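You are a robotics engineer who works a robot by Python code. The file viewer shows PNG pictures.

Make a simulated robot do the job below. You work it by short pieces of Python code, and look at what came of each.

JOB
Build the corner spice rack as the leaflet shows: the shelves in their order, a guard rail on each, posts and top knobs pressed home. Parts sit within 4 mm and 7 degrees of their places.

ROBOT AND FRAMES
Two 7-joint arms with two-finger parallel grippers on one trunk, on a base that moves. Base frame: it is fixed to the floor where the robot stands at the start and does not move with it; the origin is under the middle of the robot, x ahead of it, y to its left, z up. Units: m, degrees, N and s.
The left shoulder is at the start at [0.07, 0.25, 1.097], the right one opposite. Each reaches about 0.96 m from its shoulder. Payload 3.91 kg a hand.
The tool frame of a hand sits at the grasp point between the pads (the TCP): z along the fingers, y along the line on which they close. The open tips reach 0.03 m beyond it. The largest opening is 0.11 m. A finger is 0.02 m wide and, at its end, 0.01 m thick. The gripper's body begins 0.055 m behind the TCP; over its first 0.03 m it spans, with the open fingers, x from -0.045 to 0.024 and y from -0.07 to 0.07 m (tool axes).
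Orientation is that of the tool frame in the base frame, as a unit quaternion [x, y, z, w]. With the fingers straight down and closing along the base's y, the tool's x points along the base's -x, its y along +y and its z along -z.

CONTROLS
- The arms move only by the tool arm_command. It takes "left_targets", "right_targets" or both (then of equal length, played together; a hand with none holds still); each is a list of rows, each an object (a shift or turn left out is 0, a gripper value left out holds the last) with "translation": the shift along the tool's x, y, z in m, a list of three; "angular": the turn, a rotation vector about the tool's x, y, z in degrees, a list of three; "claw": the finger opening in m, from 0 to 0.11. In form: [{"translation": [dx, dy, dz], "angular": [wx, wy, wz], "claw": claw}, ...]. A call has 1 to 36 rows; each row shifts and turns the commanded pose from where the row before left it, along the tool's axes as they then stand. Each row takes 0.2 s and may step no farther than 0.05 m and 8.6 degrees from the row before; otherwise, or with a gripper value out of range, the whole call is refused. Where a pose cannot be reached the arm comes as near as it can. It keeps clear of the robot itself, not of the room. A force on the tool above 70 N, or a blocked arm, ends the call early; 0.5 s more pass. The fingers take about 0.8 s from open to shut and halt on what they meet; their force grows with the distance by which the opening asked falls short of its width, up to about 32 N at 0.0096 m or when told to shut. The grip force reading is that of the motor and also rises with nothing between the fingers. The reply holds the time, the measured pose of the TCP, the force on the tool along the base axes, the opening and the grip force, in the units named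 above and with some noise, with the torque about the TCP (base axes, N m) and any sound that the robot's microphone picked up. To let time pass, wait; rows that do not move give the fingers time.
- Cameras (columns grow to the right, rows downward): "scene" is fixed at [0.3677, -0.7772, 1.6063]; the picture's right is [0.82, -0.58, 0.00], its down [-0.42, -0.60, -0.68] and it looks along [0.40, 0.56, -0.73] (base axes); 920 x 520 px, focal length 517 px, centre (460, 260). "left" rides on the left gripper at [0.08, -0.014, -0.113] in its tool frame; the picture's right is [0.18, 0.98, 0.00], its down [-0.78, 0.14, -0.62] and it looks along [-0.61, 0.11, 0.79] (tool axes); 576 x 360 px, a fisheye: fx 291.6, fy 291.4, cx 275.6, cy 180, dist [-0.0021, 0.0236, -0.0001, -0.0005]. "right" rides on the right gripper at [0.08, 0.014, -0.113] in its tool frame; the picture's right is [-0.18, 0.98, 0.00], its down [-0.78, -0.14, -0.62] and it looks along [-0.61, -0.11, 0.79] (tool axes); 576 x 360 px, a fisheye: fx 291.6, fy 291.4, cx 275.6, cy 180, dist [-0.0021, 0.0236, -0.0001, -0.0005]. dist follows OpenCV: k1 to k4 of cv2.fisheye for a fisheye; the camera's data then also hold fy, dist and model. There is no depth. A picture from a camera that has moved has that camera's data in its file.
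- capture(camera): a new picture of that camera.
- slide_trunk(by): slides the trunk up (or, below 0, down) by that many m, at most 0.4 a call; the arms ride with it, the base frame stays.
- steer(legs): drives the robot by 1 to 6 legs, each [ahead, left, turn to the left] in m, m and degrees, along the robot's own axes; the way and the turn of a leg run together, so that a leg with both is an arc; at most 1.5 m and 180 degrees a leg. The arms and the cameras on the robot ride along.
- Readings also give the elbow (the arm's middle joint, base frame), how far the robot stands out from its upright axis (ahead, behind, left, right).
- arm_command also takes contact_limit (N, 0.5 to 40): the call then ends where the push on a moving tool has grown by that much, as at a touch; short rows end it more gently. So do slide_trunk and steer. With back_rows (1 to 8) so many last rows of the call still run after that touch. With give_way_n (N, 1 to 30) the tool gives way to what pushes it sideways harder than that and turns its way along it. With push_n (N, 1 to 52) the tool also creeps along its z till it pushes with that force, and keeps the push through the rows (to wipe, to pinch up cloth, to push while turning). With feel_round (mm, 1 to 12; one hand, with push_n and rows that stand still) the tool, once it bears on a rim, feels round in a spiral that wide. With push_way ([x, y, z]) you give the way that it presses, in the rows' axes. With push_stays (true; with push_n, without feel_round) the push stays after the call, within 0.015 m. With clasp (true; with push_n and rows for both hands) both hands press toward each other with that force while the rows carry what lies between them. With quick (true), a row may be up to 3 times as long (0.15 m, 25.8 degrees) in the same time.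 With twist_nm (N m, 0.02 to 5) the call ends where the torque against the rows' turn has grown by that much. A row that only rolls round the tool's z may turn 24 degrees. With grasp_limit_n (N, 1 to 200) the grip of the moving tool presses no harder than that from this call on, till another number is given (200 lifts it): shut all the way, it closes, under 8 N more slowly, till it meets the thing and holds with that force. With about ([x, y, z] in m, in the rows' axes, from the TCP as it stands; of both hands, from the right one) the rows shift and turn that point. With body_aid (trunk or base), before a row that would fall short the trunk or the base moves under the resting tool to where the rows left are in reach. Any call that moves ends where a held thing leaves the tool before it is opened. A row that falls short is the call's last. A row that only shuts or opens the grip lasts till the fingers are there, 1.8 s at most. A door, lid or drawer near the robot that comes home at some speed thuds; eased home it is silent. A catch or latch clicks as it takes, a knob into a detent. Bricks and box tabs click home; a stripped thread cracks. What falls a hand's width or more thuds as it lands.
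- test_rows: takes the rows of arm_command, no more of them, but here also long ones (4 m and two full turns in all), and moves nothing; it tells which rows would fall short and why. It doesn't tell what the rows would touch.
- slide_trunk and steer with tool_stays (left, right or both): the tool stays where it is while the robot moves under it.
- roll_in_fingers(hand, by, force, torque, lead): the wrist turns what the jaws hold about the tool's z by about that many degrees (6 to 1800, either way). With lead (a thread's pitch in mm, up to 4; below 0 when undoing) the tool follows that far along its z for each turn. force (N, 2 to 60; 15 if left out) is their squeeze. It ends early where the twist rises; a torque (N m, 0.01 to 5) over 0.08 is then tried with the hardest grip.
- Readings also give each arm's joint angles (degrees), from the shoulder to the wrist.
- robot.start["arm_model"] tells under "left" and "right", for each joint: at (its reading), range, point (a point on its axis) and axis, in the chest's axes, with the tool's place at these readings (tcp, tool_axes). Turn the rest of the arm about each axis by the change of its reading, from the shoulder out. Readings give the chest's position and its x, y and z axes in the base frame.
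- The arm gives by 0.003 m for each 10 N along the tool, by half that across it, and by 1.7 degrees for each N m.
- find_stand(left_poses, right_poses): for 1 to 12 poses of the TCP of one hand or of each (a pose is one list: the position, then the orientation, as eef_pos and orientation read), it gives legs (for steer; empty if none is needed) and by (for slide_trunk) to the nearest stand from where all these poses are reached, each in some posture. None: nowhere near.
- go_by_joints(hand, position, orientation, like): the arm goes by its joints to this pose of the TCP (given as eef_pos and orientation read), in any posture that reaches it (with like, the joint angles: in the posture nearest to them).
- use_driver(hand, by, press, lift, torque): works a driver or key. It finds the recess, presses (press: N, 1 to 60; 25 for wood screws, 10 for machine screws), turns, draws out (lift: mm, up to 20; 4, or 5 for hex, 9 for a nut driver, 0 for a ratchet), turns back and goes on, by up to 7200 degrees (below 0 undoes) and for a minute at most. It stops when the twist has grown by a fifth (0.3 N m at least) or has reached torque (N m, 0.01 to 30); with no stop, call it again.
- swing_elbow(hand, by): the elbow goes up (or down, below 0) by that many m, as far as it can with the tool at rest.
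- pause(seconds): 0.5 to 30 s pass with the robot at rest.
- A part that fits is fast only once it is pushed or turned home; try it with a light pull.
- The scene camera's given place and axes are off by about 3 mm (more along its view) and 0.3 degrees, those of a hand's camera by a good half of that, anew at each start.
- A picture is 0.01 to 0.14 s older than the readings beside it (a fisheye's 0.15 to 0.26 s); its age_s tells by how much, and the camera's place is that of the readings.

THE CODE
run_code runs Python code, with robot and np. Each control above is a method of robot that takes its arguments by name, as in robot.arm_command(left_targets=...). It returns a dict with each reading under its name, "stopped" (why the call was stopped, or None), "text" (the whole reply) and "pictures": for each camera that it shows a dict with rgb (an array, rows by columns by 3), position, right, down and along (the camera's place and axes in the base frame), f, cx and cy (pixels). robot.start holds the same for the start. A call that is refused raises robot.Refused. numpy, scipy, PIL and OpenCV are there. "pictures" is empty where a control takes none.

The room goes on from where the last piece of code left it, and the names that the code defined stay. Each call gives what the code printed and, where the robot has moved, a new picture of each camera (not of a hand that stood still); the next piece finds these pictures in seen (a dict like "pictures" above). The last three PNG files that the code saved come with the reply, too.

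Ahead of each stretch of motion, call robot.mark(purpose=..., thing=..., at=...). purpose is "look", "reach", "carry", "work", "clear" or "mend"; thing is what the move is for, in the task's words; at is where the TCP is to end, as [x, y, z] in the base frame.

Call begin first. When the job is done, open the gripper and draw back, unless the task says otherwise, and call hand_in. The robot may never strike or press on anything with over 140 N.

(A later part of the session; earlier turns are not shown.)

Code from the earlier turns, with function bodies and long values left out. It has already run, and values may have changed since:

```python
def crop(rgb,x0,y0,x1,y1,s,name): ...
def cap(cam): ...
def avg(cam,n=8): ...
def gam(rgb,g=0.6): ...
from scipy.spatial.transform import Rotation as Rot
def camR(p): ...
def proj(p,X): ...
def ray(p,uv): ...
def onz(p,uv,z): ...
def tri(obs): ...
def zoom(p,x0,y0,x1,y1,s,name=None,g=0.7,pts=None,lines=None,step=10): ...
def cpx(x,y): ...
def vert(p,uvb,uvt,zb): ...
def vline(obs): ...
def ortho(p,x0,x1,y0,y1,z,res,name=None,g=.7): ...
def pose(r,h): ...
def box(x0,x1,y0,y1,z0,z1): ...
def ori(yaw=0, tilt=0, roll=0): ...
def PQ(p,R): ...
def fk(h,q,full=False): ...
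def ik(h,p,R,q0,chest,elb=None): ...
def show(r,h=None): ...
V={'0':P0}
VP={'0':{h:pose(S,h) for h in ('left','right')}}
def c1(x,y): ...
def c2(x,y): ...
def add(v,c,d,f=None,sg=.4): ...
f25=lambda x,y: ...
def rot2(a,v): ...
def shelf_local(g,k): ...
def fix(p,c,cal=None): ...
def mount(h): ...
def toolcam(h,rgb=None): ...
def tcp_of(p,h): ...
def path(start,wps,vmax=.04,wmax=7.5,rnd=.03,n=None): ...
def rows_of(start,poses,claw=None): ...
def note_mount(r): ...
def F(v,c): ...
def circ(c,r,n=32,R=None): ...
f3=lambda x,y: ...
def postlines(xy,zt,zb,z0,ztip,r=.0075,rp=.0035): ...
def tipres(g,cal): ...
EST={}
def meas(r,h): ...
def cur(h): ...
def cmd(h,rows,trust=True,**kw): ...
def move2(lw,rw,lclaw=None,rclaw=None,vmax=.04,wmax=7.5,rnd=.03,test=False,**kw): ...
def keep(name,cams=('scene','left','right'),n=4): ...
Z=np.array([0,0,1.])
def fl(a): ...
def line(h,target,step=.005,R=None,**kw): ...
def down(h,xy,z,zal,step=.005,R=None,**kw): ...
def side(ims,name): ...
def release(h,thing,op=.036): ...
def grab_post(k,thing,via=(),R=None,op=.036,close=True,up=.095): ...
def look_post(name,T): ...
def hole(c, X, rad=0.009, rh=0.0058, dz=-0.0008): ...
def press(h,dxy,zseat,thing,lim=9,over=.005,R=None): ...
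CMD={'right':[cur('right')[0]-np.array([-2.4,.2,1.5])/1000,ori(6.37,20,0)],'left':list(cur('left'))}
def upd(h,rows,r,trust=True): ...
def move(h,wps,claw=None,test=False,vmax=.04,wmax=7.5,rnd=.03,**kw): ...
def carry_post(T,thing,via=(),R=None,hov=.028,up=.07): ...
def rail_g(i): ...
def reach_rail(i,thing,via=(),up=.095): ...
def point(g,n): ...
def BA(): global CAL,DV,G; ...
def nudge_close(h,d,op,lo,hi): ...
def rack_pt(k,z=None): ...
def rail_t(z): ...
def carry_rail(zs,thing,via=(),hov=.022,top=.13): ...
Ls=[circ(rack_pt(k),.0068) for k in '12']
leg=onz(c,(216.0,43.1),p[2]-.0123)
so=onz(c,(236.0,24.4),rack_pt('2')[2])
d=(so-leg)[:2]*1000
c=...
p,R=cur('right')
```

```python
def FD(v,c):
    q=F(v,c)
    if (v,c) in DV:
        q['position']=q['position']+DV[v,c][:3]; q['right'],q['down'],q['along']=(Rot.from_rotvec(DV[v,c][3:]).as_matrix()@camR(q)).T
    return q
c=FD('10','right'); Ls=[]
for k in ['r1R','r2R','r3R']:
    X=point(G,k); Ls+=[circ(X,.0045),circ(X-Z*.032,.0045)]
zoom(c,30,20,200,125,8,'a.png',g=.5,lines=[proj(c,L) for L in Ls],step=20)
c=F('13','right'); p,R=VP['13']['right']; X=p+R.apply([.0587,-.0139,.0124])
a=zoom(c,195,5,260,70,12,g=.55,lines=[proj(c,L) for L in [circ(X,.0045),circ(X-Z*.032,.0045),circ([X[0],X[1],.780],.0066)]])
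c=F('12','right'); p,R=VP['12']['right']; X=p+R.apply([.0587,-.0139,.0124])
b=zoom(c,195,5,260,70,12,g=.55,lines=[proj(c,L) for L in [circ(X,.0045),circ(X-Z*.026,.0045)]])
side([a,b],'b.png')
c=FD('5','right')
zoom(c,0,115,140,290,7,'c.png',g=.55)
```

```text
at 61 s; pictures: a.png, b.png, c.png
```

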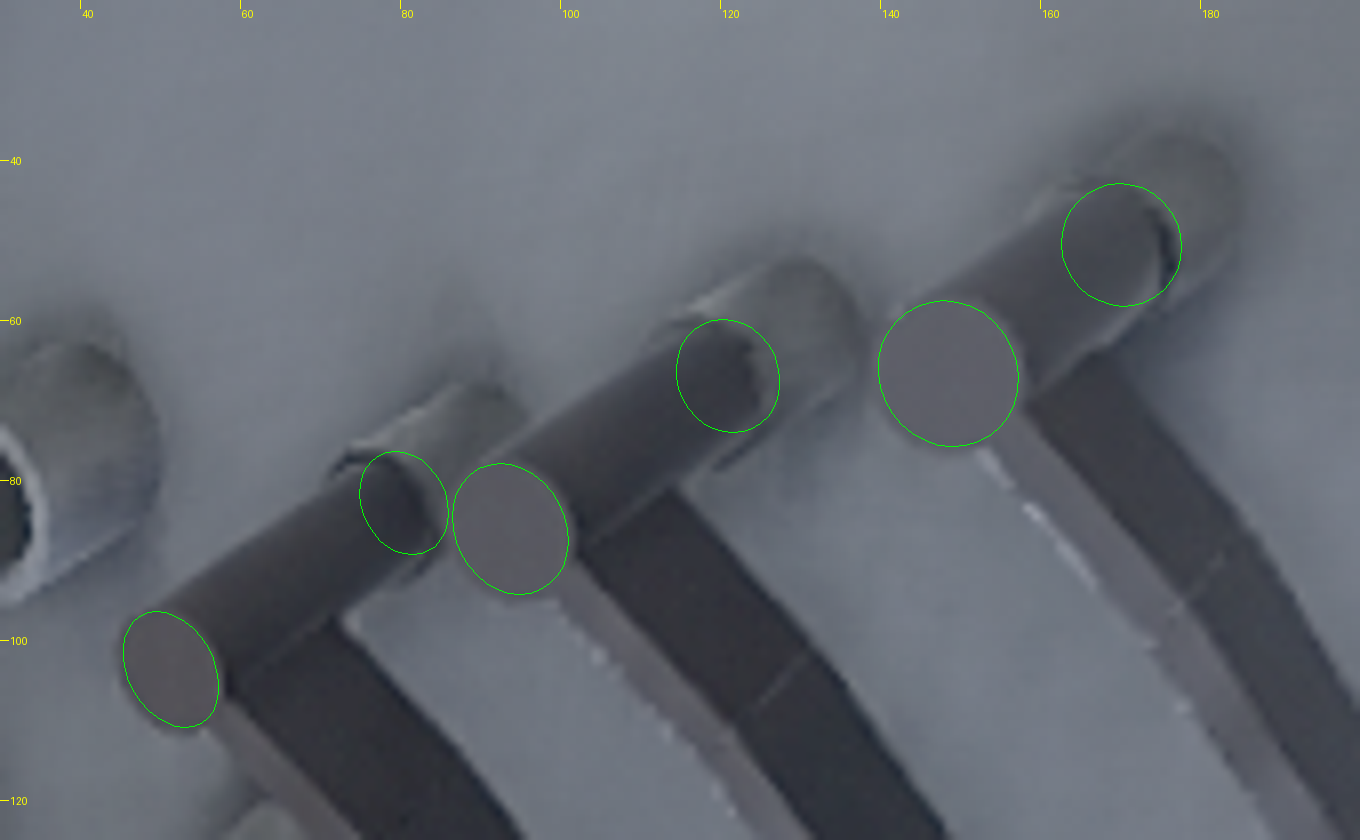

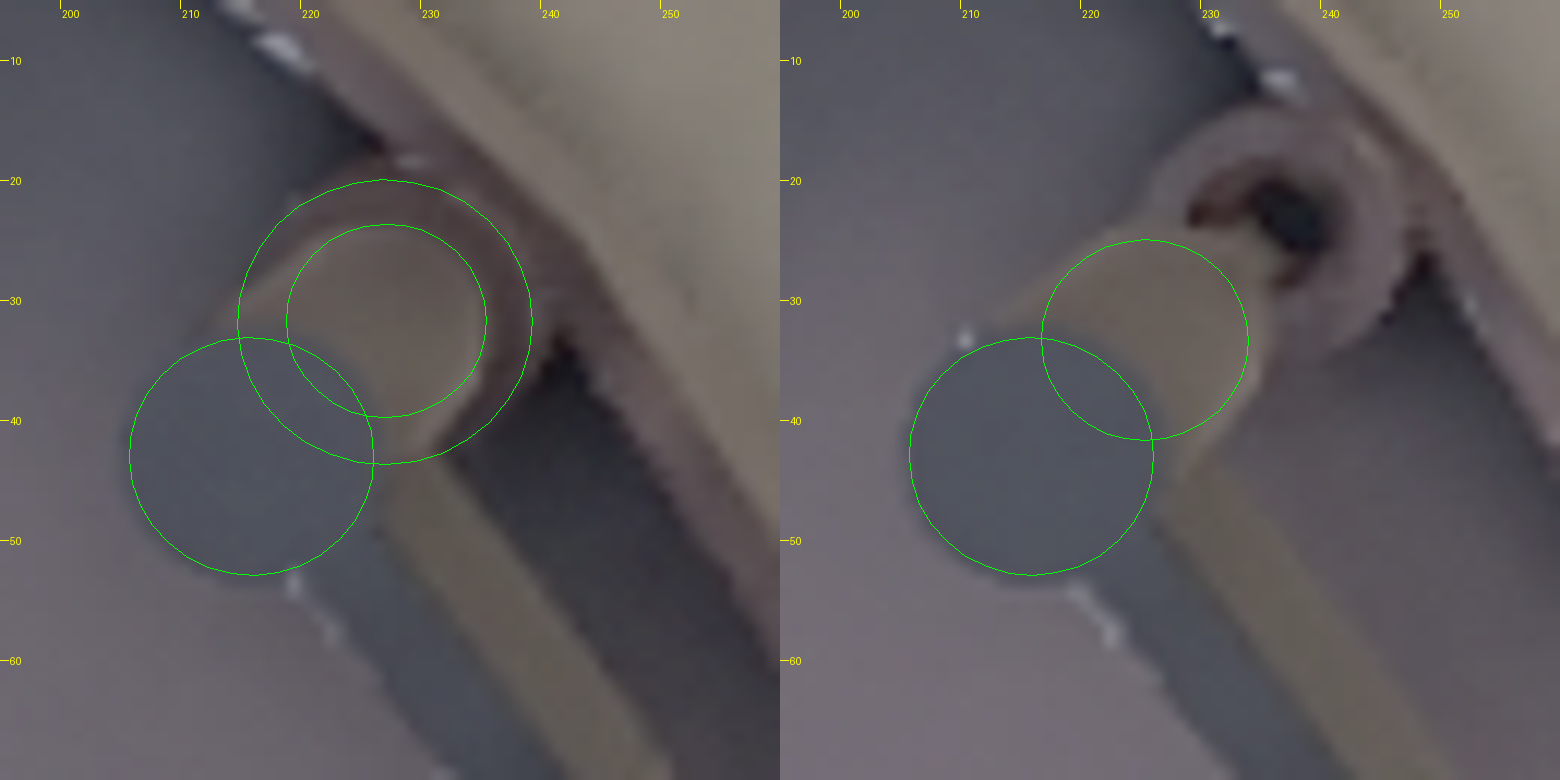

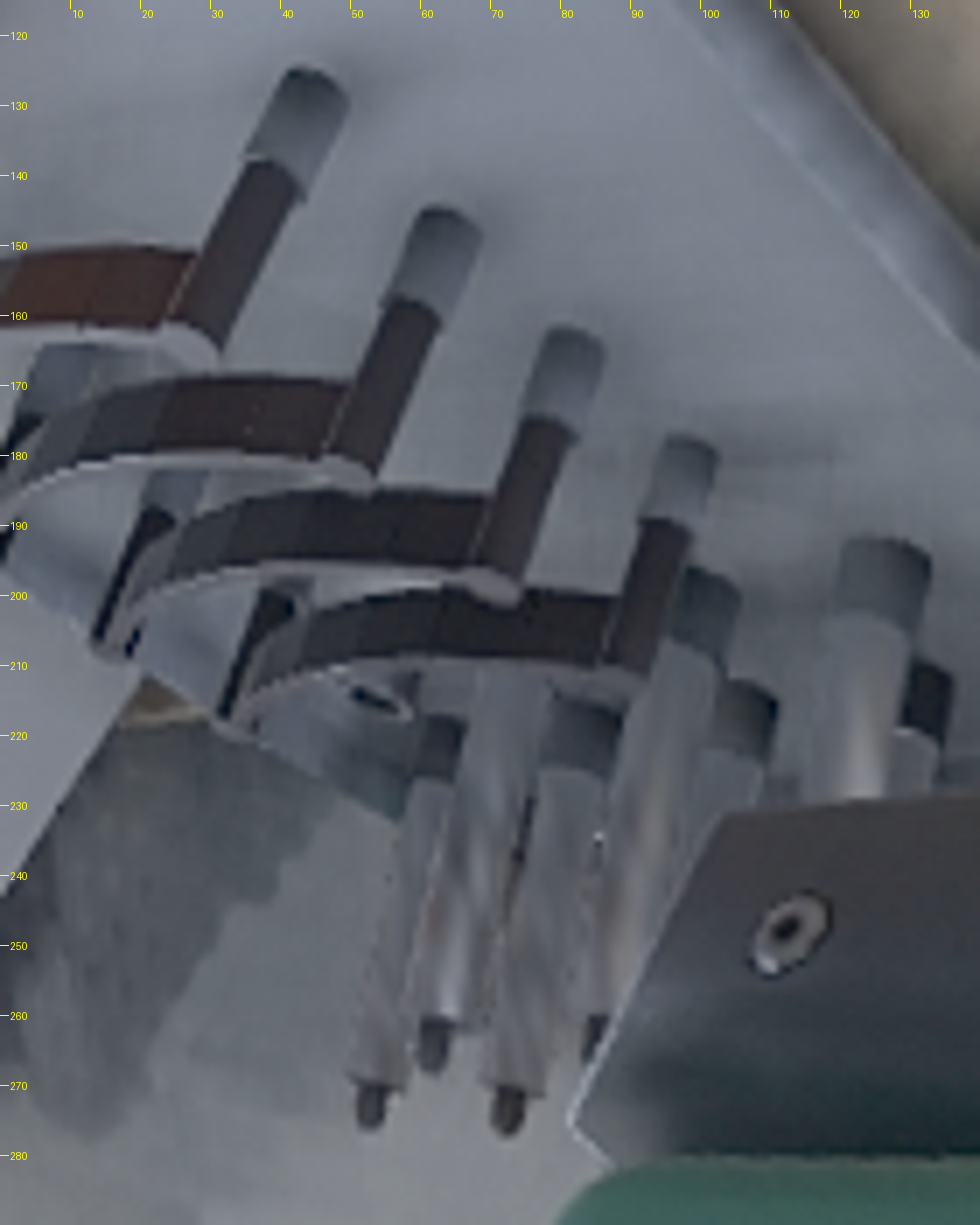

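```python
def shelf_lines(g,s,ztop,hw=.012,hf=.026,hb=.030,t=.0013):
    C,L,R=[point(g,s+k) for k in 'CLR']; Ls=[]
    for X in (C,L,R): Ls+=[circ(X,.0118),circ(X-Z*hb,.0118)]
    for X,Y in ((L,R),(R,L)):
        n=(Y-C)/np.linalg.norm(Y-C); u=np.linspace(.1,.9,12)[:,None]; B=C+(X-C)*u
        Ls+=[B+n*t-Z*hw,B-n*t-Z*hw,B+n*t-Z*hf,B-n*t-Z*hb]
    return Ls
Ls=shelf_lines(G,'o',0)
c=FD('10','right'); zoom(c,300,0,520,200,6,'a.png',lines=[proj(c,L) for L in Ls],step=20)
c=FD('9','right'); zoom(c,0,55,130,195,8,'b.png',lines=[proj(c,L) for L in Ls],step=20)
```

```text
at 61 s; pictures: a.png, b.png
```

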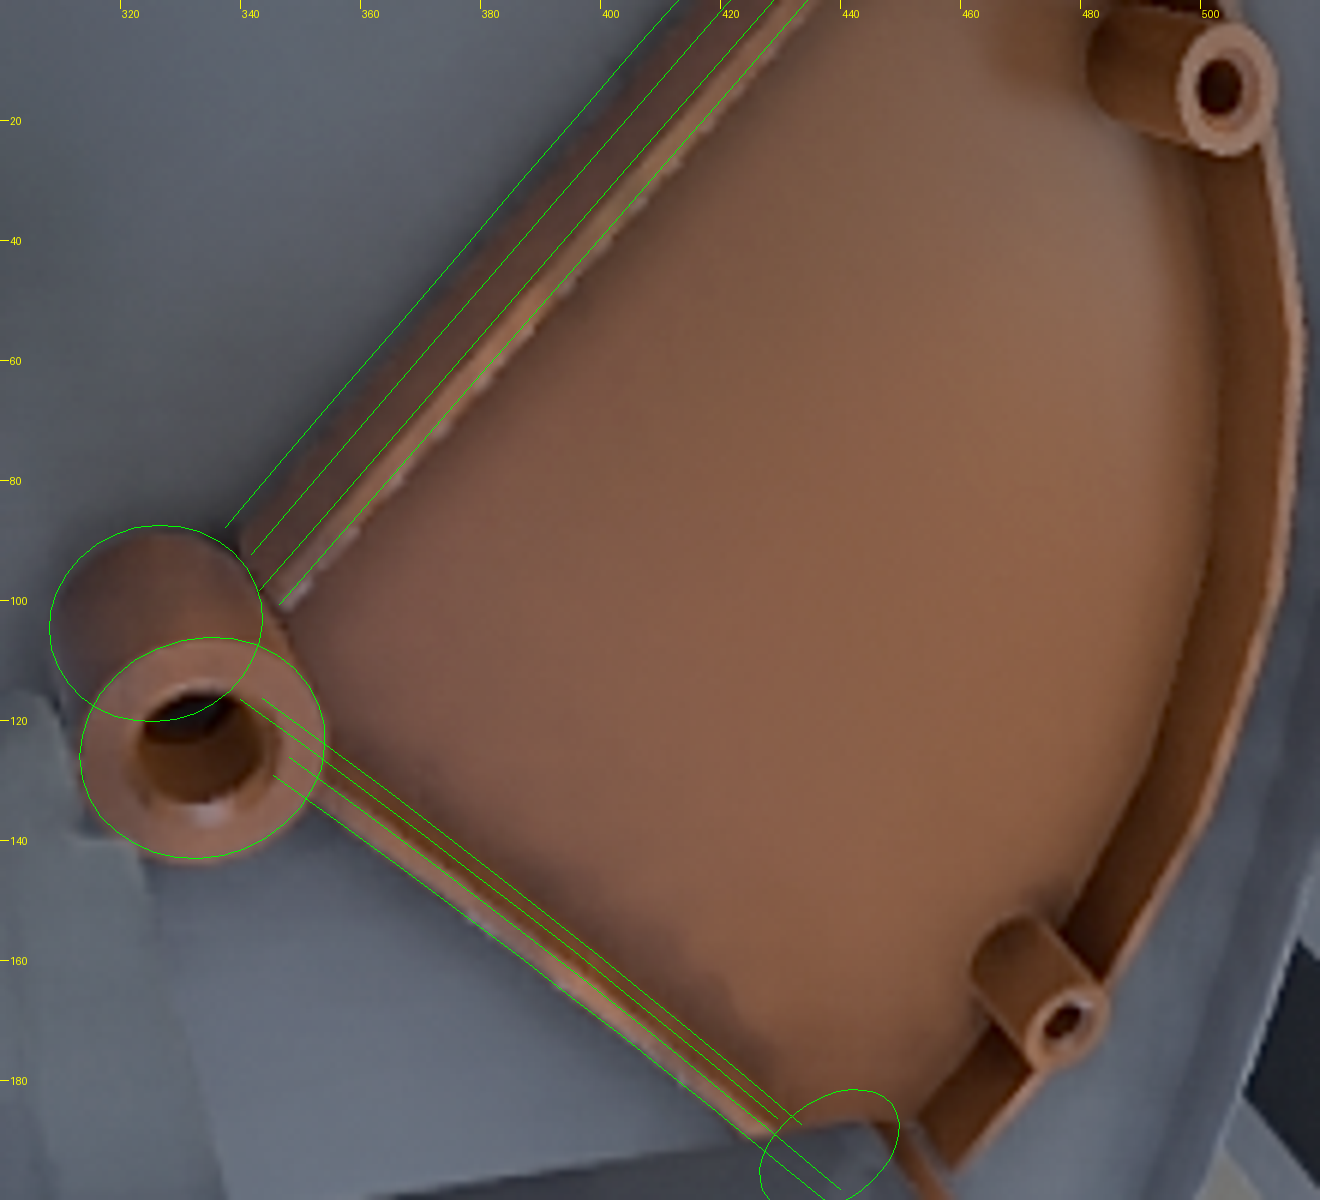

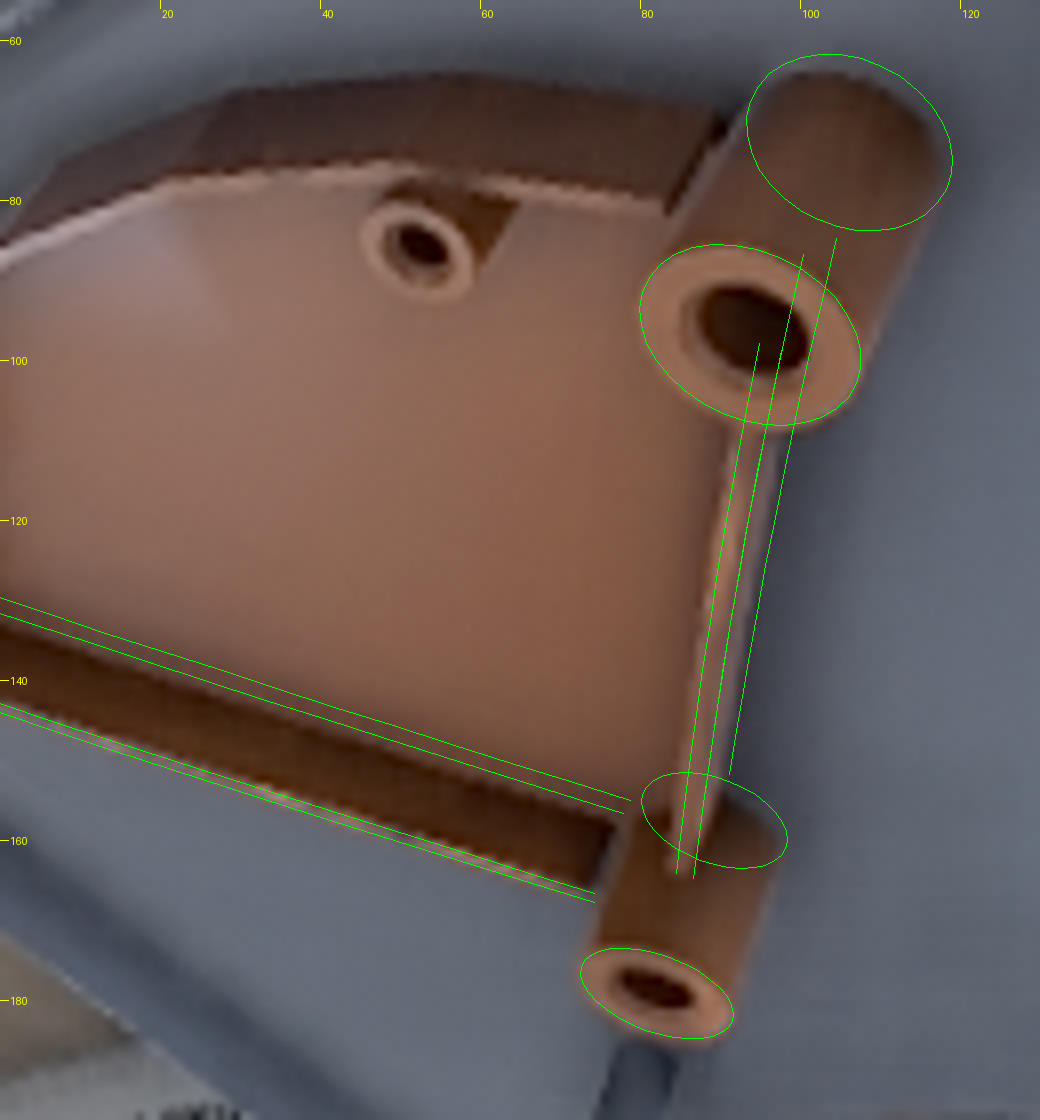

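```python
p,R=cur('right')
robot.mark(purpose='clear',thing='first guard rail',at=fl(p+Z*.1))
r=robot.arm_command(right_targets=[{'translation':[0,0,-.006]},{'claw':.022}]); show(r,'right')
EST['right']=[*meas(r,'right'),.0005**2]; CMD['right'][0][2]=cur('right')[0][2]
GD=.053
def shelf_grasp(x,y,a,z,side):
    s={'L':135,'R':-135}[side]
    return np.r_[np.array([x,y])+rot2(a+s,(GD,0)),z],ori(a+s,0)
g,Rg=shelf_grasp(G['ox'],G['oy'],G['oa'],.7975,'L'); print(g)
p,R0=CMD['right']
wps=[(p+Z*.11,R0),(g+Z*.13,Rg),(g+Z*.016,Rg)]
move('right',wps,test=True)
robot.mark(purpose='reach',thing='orange shelf',at=fl(g))
r=move('right',wps)
keep('15')
Ls=shelf_lines(G,'o',0,.011,.0235,.027)
c=F('15','right'); zoom(c,200,0,560,220,4,'a.png',lines=[proj(c,L) for L in Ls],step=20)
c=F('15','scene'); a=zoom(c,345,215,445,340,8,pts=proj(c,np.array([rack_pt(k) for k in 'lcr'])))
c=F('15','left'); b=zoom(c,210,50,310,170,8,pts=proj(c,np.array([rack_pt(k) for k in 'lcr'])))
side([a,b],'b.png')
```

```text
t 61.8 stopped None chest [0.1694, -0.0712, 1.2258]
  right [ 0.6018 -0.1143  0.8222] yaw/tilt/roll [79.54 -0.31 -0.19] F [0.1, 0.0, 0.4] T [-0.02, 0.02, -0.01] gap 0.0214 0.0 q [ 59.  33. -90. 116.  59. -86.  10.] elb [ 0.58 -0.48  1.05]
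  >> right joints allow a turn about the tool's z of: [190.0, -200.0]
[ 0.687  -0.4013  0.7975]
16 every row is in reach
t 66.2 stopped None chest [0.1703, -0.0708, 1.226]
  right [ 0.6881 -0.4009  0.8157] yaw/tilt/roll [141.36  -0.07  -0.15] F [0.2, 0.9, -0.3] T [0.0, -0.01, 0.03] gap 0.0214 0.0 q [ 62.  67. -90. 108.  70. -69. -91.] elb [ 0.45 -0.66  1.14]
  >> right joints allow a turn about the tool's z of: [260.0, -80.0]
   est right [ 0.6889 -0.4013  0.8154] innov mm [3.7 0.3 0.4] deg [ 0.42 -0.11  0.38]
   actual-cmd mm [ 1.7 -0.   1.7]
at 66 s; pictures: scene, right, a.png, b.png
```

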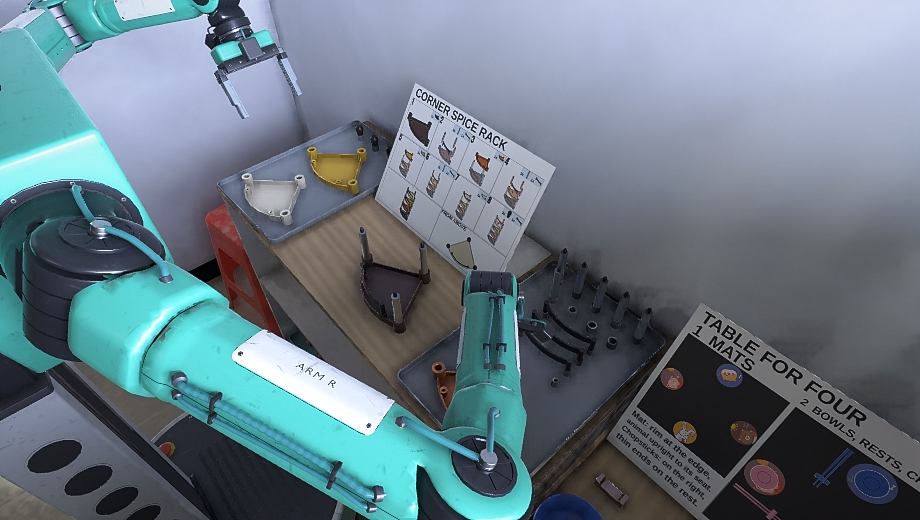

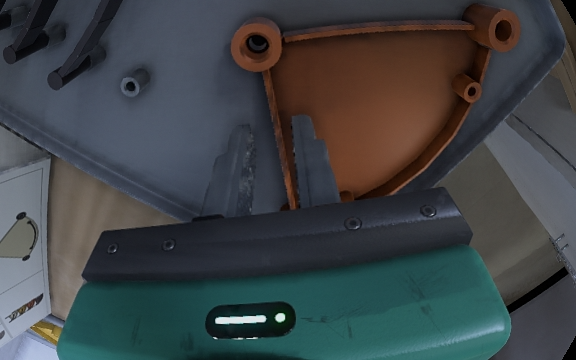

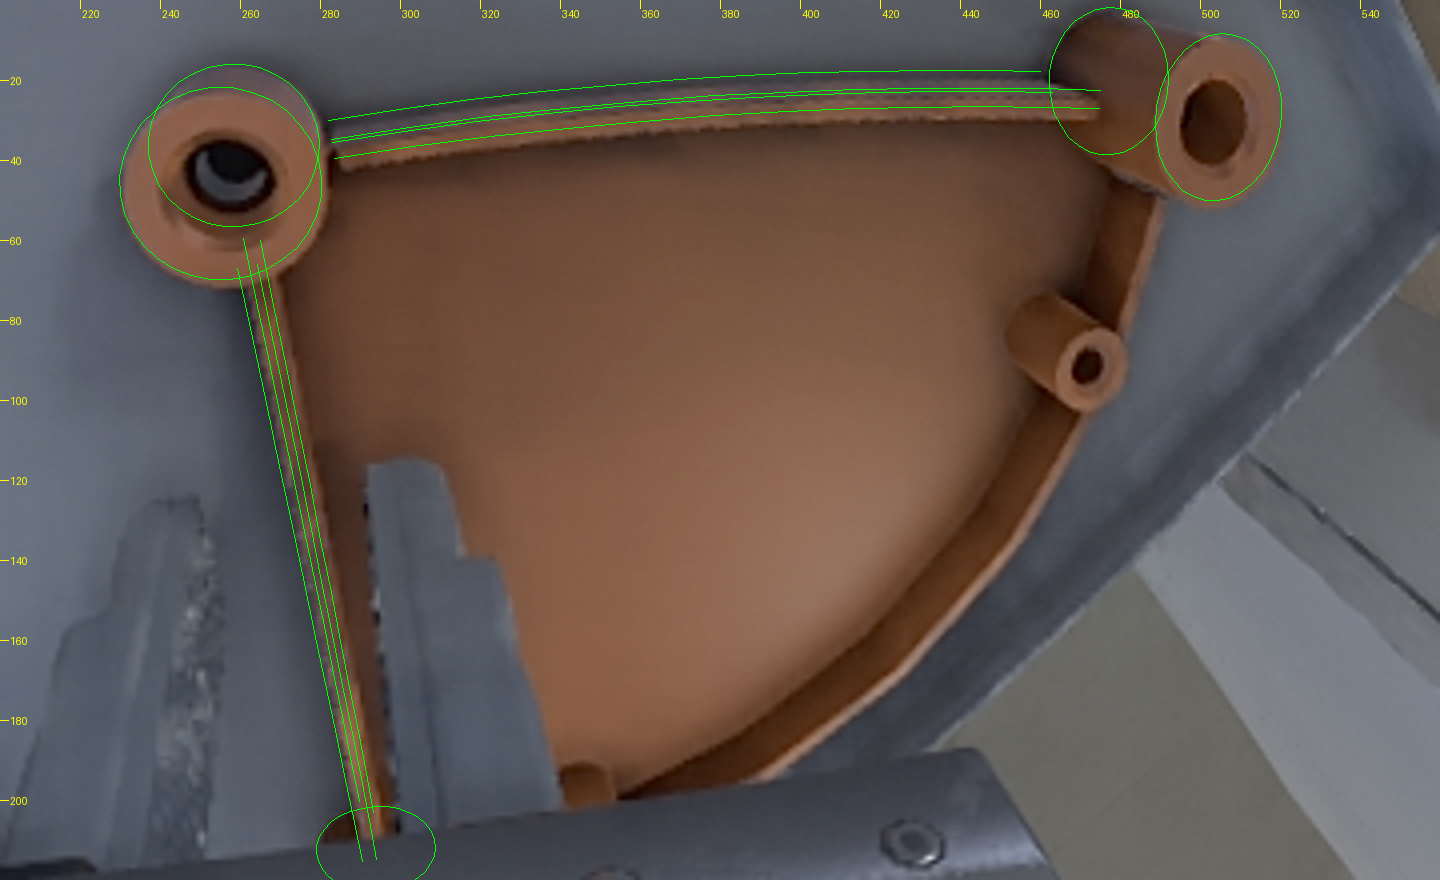

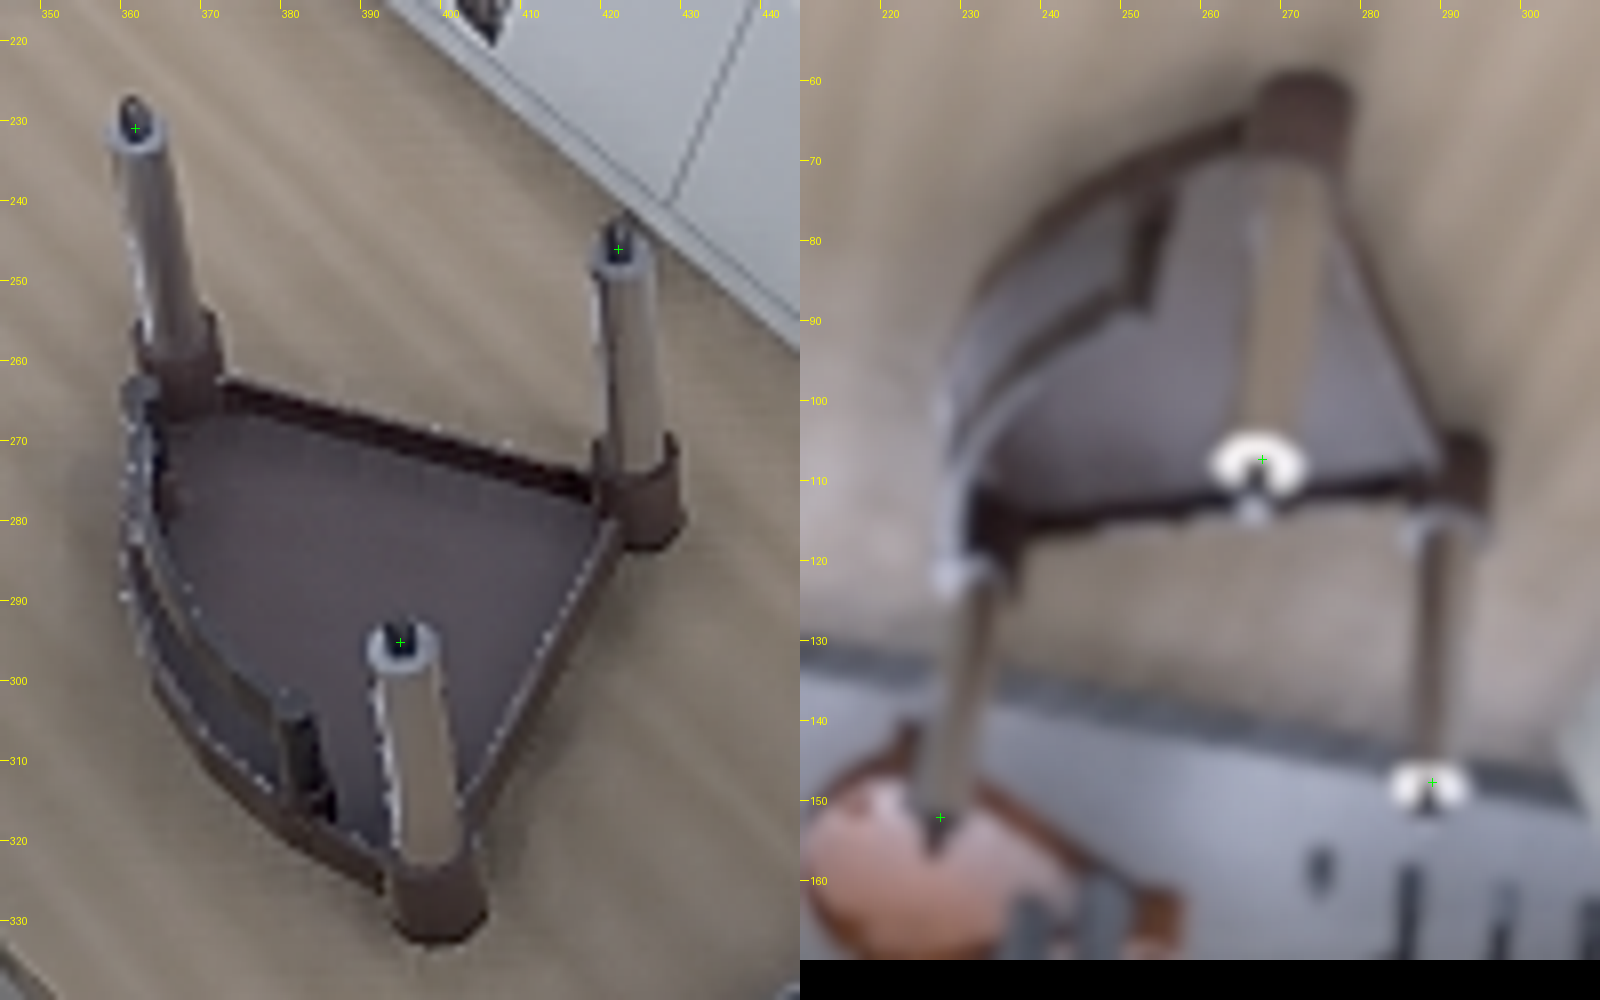

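```python
c=F('15','right'); p,R=cur('right')
f15=lambda x,y:(200+x/4,y/4)
d15={'oC':(224,188),'oR':(1219,124),'o2':(1091,370)}
add('15','right',d15,f15,.3)
for k in d15: X=onz(c,f15(*d15[k]),point(G,k)[2]); print(k,X,point(G,k),R.inv().apply(X-p))
for uv in [(375,835),(262,300)]: print(R.inv().apply(onz(c,f15(*uv),G['zo']-.011)-p))
Cx=onz(c,f15(*d15['oC']),G['zo'])
g,Rg=shelf_grasp(Cx[0],Cx[1],G['oa'],.7972,'L'); print(g)
r=down('right',g[:2],.7972,.806,contact_limit=3)
r=cmd('right',[{'claw':0.0}])
keep('16',('right',)); c=F('16','right'); zoom(c,200,0,560,220,4,'a.png',lines=[proj(c,L) for L in Ls[:6]],step=20)
```

```text
oC [ 0.7278 -0.4345  0.7925] [ 0.7284 -0.4344  0.7925] [0.0511 0.0016 0.0229]
oR [ 0.6436 -0.539   0.7925] [ 0.644  -0.5397  0.7925] [0.0507 0.1359 0.0224]
o2 [ 0.6202 -0.5046  0.7845] [ 0.6208 -0.5051  0.7845] [0.0109 0.1237 0.0304]
[-0.0638  0.0031  0.0338]
[0.0331 0.0023 0.0339]
[ 0.6865 -0.4013  0.7972]
t 67.8 stopped stopped in row 4 (right hand): the force on the tool changed by as much as was asked; the commanded pose now lies on the row's line, as far along as the tool got chest [0.1702, -0.0708, 1.226]
  right [ 0.6854 -0.4003  0.798 ] yaw/tilt/roll [141.36  -0.07  -0.15] F [0.7, -0.4, -0.7] T [0.0, 0.01, -0.02] gap 0.0214 0.0 q [ 60.  66. -90. 107.  69. -67. -90.] elb [ 0.46 -0.65  1.13]
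  >> right joints allow a turn about the tool's z of: [270.0, -80.0] | stopped in row 4 (right hand): the force on the tool changed by as much as was asked; the commanded pose now lies on the row's line, as far along as the tool got
   est right [ 0.6855 -0.4003  0.798 ] innov mm [-1.   1.   0.8] deg [0.01 0.03 0.  ]
   actual-cmd mm [ 0.7  0.9 -0. ]
t 68.4 stopped None chest [0.1701, -0.0707, 1.226]
  right [ 0.6857 -0.4008  0.7982] yaw/tilt/roll [141.36  -0.07  -0.15] F [1.2, 0.1, 2.8] T [0.16, 0.2, 0.03] gap 0.0021 32.1 q [ 60.  66. -90. 107.  69. -67. -90.] elb [ 0.46 -0.65  1.13]
  >> right joints allow a turn about the tool's z of: [270.0, -80.0]
   est right [ 0.6856 -0.4006  0.7981] innov mm [ 0.3 -0.5  0.2] deg [-0.01  0.01 -0.01]
   actual-cmd mm [0.8 0.6 0.1]
at 68 s; pictures: scene, right, a.png
```

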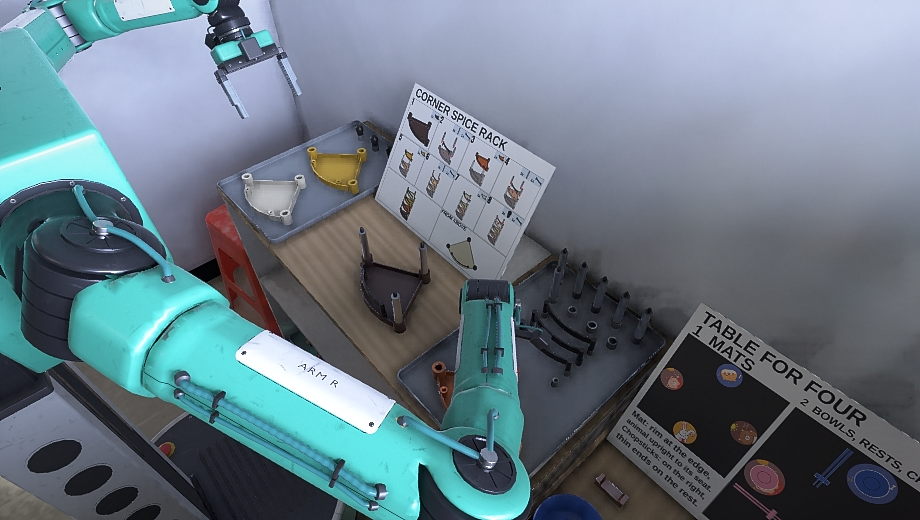

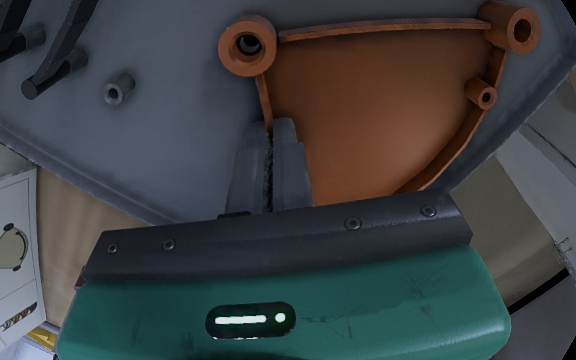

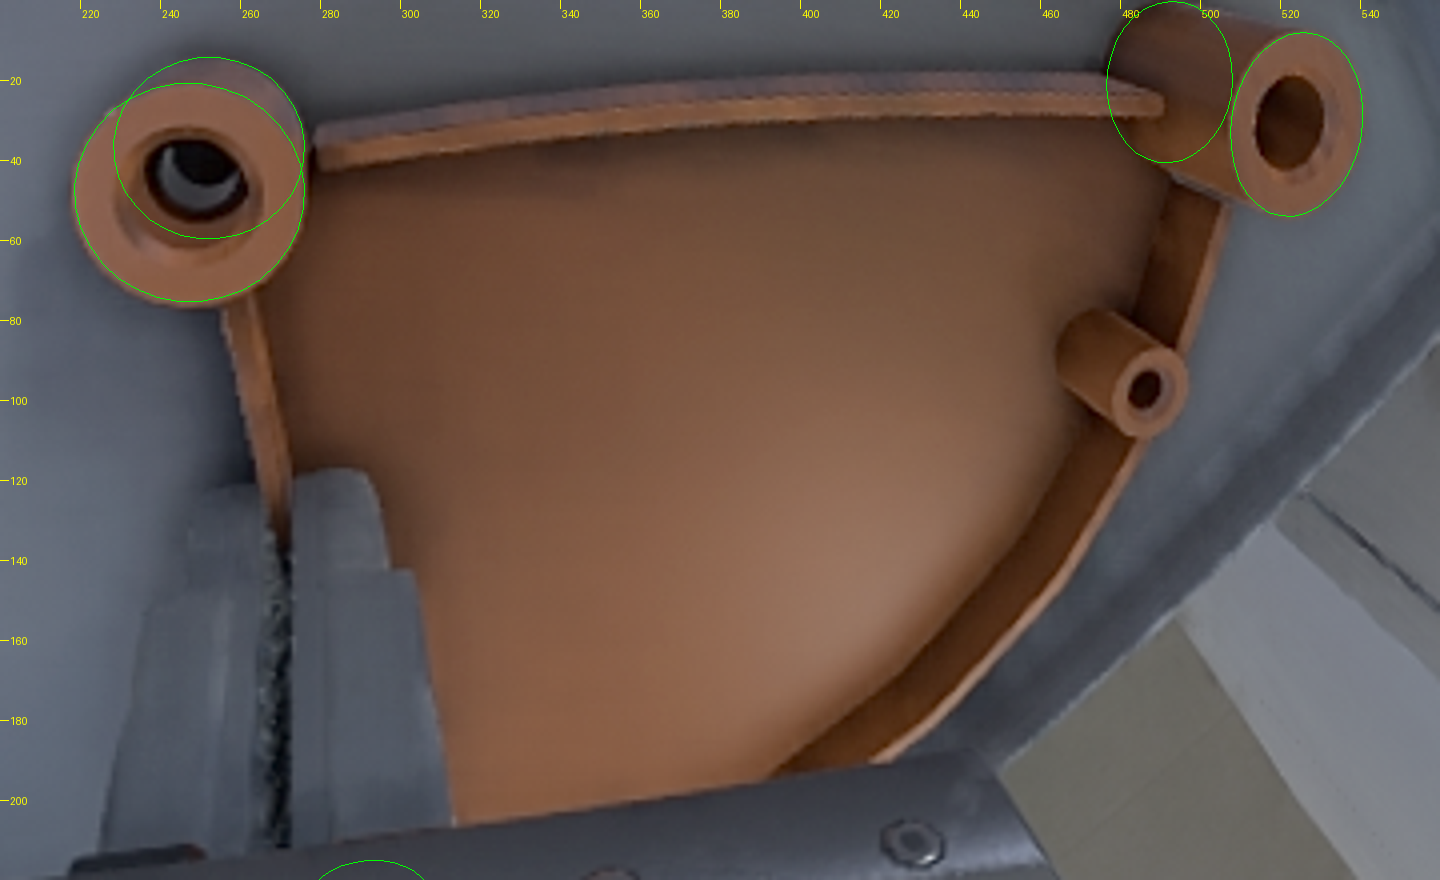

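```python
p16,R16=cur('right')
T,RT=shelf_grasp(G['Ax']-.0005,G['Ay']-.0007,G['Aa'],.8965,'L'); print(T)
robot.mark(purpose='carry',thing='orange shelf',at=fl(T))
p,R0=CMD['right']
r=move('right',[(p+Z*.06,R0),((.687,-.36,.935),ori(138,0))],vmax=.03)
keep('17'); c=F('17','right'); p,R=cur('right')
Lt=[R16.inv().apply(L-p16) for L in Ls[:6]]
zoom(c,200,0,560,220,4,'a.png',lines=[proj(c,p+R.apply(L)) for L in Lt],step=20)
c=F('17','left'); zoom(c,180,130,300,230,8,'b.png',lines=[proj(c,p+R.apply(L)) for L in Lt],step=20)
```

```text
[ 0.698  -0.0929  0.8965]
t 70.2 stopped None chest [0.1703, -0.0708, 1.226]
  right [ 0.6857 -0.3595  0.9335] yaw/tilt/roll [138.06  -0.11  -0.04] F [-0.3, -0.4, -0.6] T [0.04, -0.04, -0.01] gap 0.0021 31.6 q [ 69.  67. -82. 118.  78. -84. -82.] elb [ 0.46 -0.65  1.17]
  >> right joints allow a turn about the tool's z of: [250.0, -90.0]
   est right [ 0.6867 -0.36    0.9344] innov mm [-1.7 -0.6 -1.4] deg [-0.1  -0.03  0.07]
   actual-cmd mm [-0.3  0.  -0.5]
at 70 s; pictures: scene, right, a.png, b.png
```

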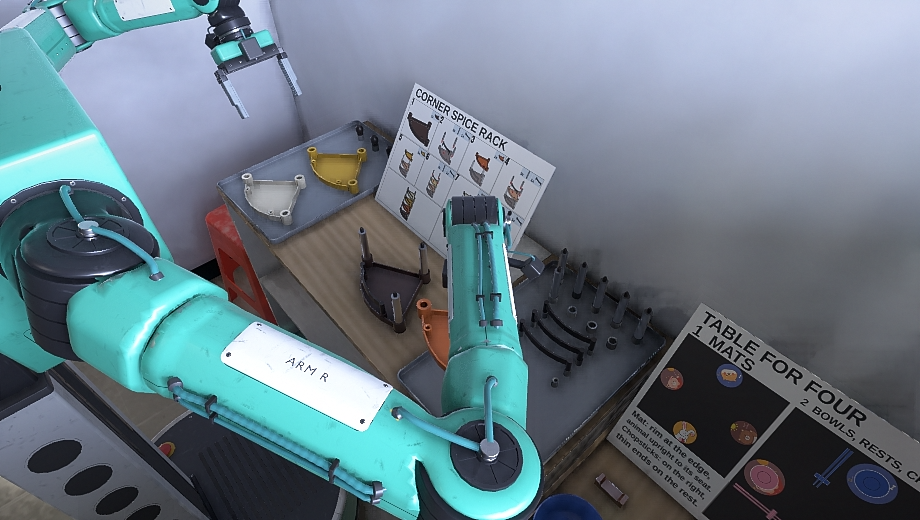

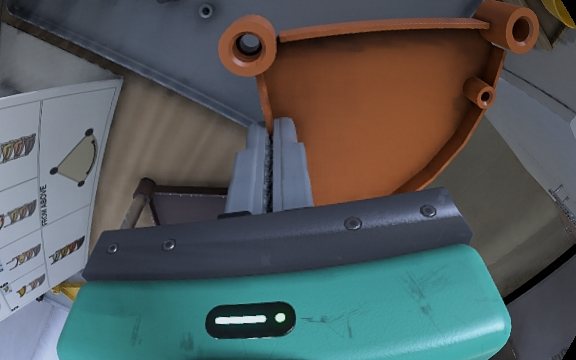

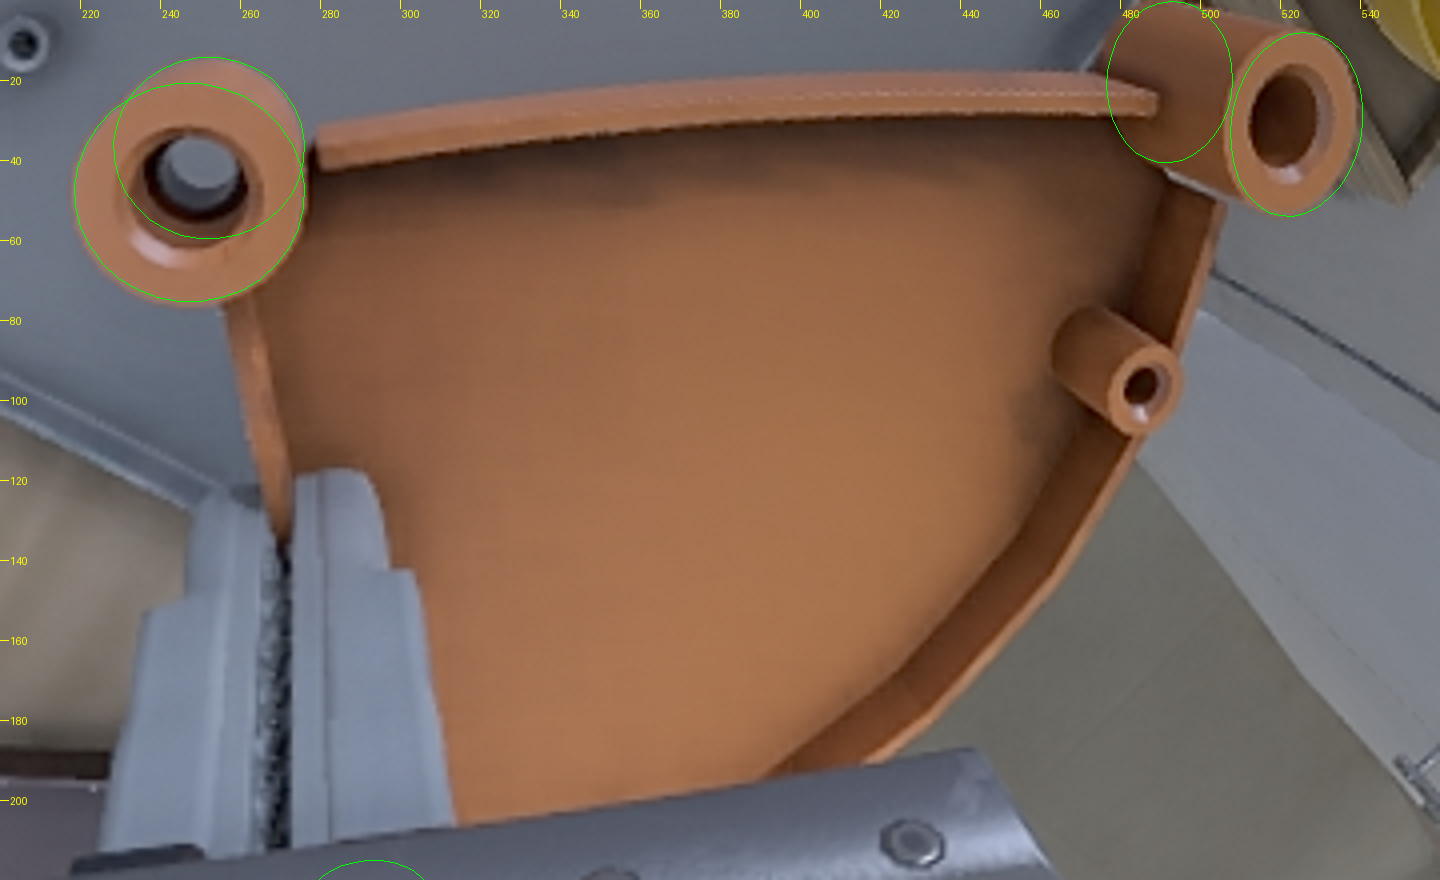

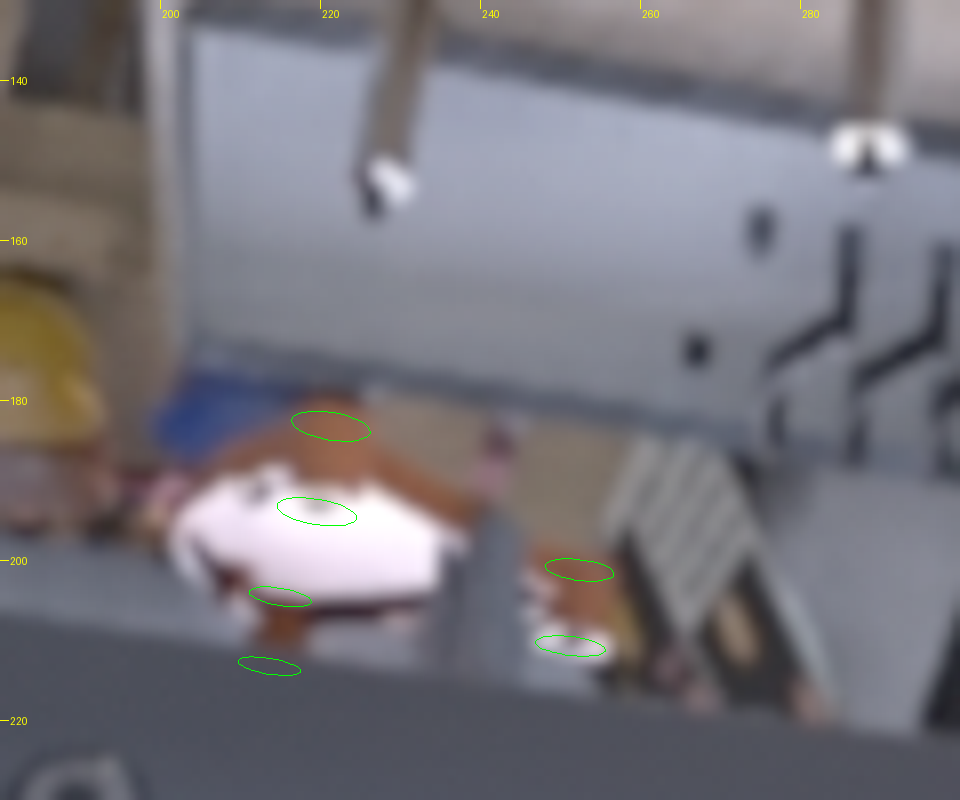

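```python
c=F('17','right'); p,R=cur('right')
Ct=R.inv().apply(onz(c,(247.0,48.6),p[2]-.0056)-p); Rt_=R.inv().apply(onz(c,(200+1290/4,121/4),p[2]-.007)-p); print(Ct,Rt_)
RT=ori(G['Aa']+135,0,.5); Cw=rack_pt('c')+[-.0005,-.0007,.027]
T=Cw-RT.apply(Ct); print(T)
r=move('right',[(T+Z*.045,RT),(T+Z*.02,RT)],rnd=.02)
keep('18'); c=F('18','right'); p,R=cur('right')
def peg_lines(z):
    Ls=[]
    for k in 'lcr':
        X=rack_pt(k,z); Ls+=[circ(X,.0078),circ(X+Z*.011,.002),[X+Z*.011,X-Z*.076]]
    return Ls
a=zoom(c,210,0,300,85,9,lines=[proj(c,L) for L in peg_lines(.864)]); b=zoom(c,210,0,300,85,9); side([a,b],'a.png')
zoom(c,400,0,560,85,8,'b.png',lines=[proj(c,L) for L in peg_lines(.864)])
c=F('18','left'); zoom(c,205,85,310,190,10,'c.png',lines=[proj(c,[rack_pt(k,.8),rack_pt(k,.93)]) for k in 'lcr'],step=20)
```

```text
[ 0.0546 -0.0004  0.0056] [0.0548 0.1344 0.0068]
[ 0.6969 -0.0918  0.8965]
t 73.4 stopped None chest [0.1693, -0.0699, 1.2268]
  right [ 0.6956 -0.0927  0.9145] yaw/tilt/roll [125.49  -0.16   0.31] F [0.6, 0.3, -1.8] T [0.03, -0.02, 0.01] gap 0.0021 32.2 q [ 71.  29. -85. 106.  73. -90. -44.] elb [ 0.62 -0.46  1.11]
  >> right joints allow a turn about the tool's z of: [230.0, -130.0]
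   est right [ 0.6964 -0.0926  0.915 ] innov mm [ 0.  -1.1 -1.6] deg [-0.07 -0.17 -0.26]
   actual-cmd mm [-0.4 -0.7 -1.4]
at 73 s; pictures: scene, right, a.png, b.png, c.png
```

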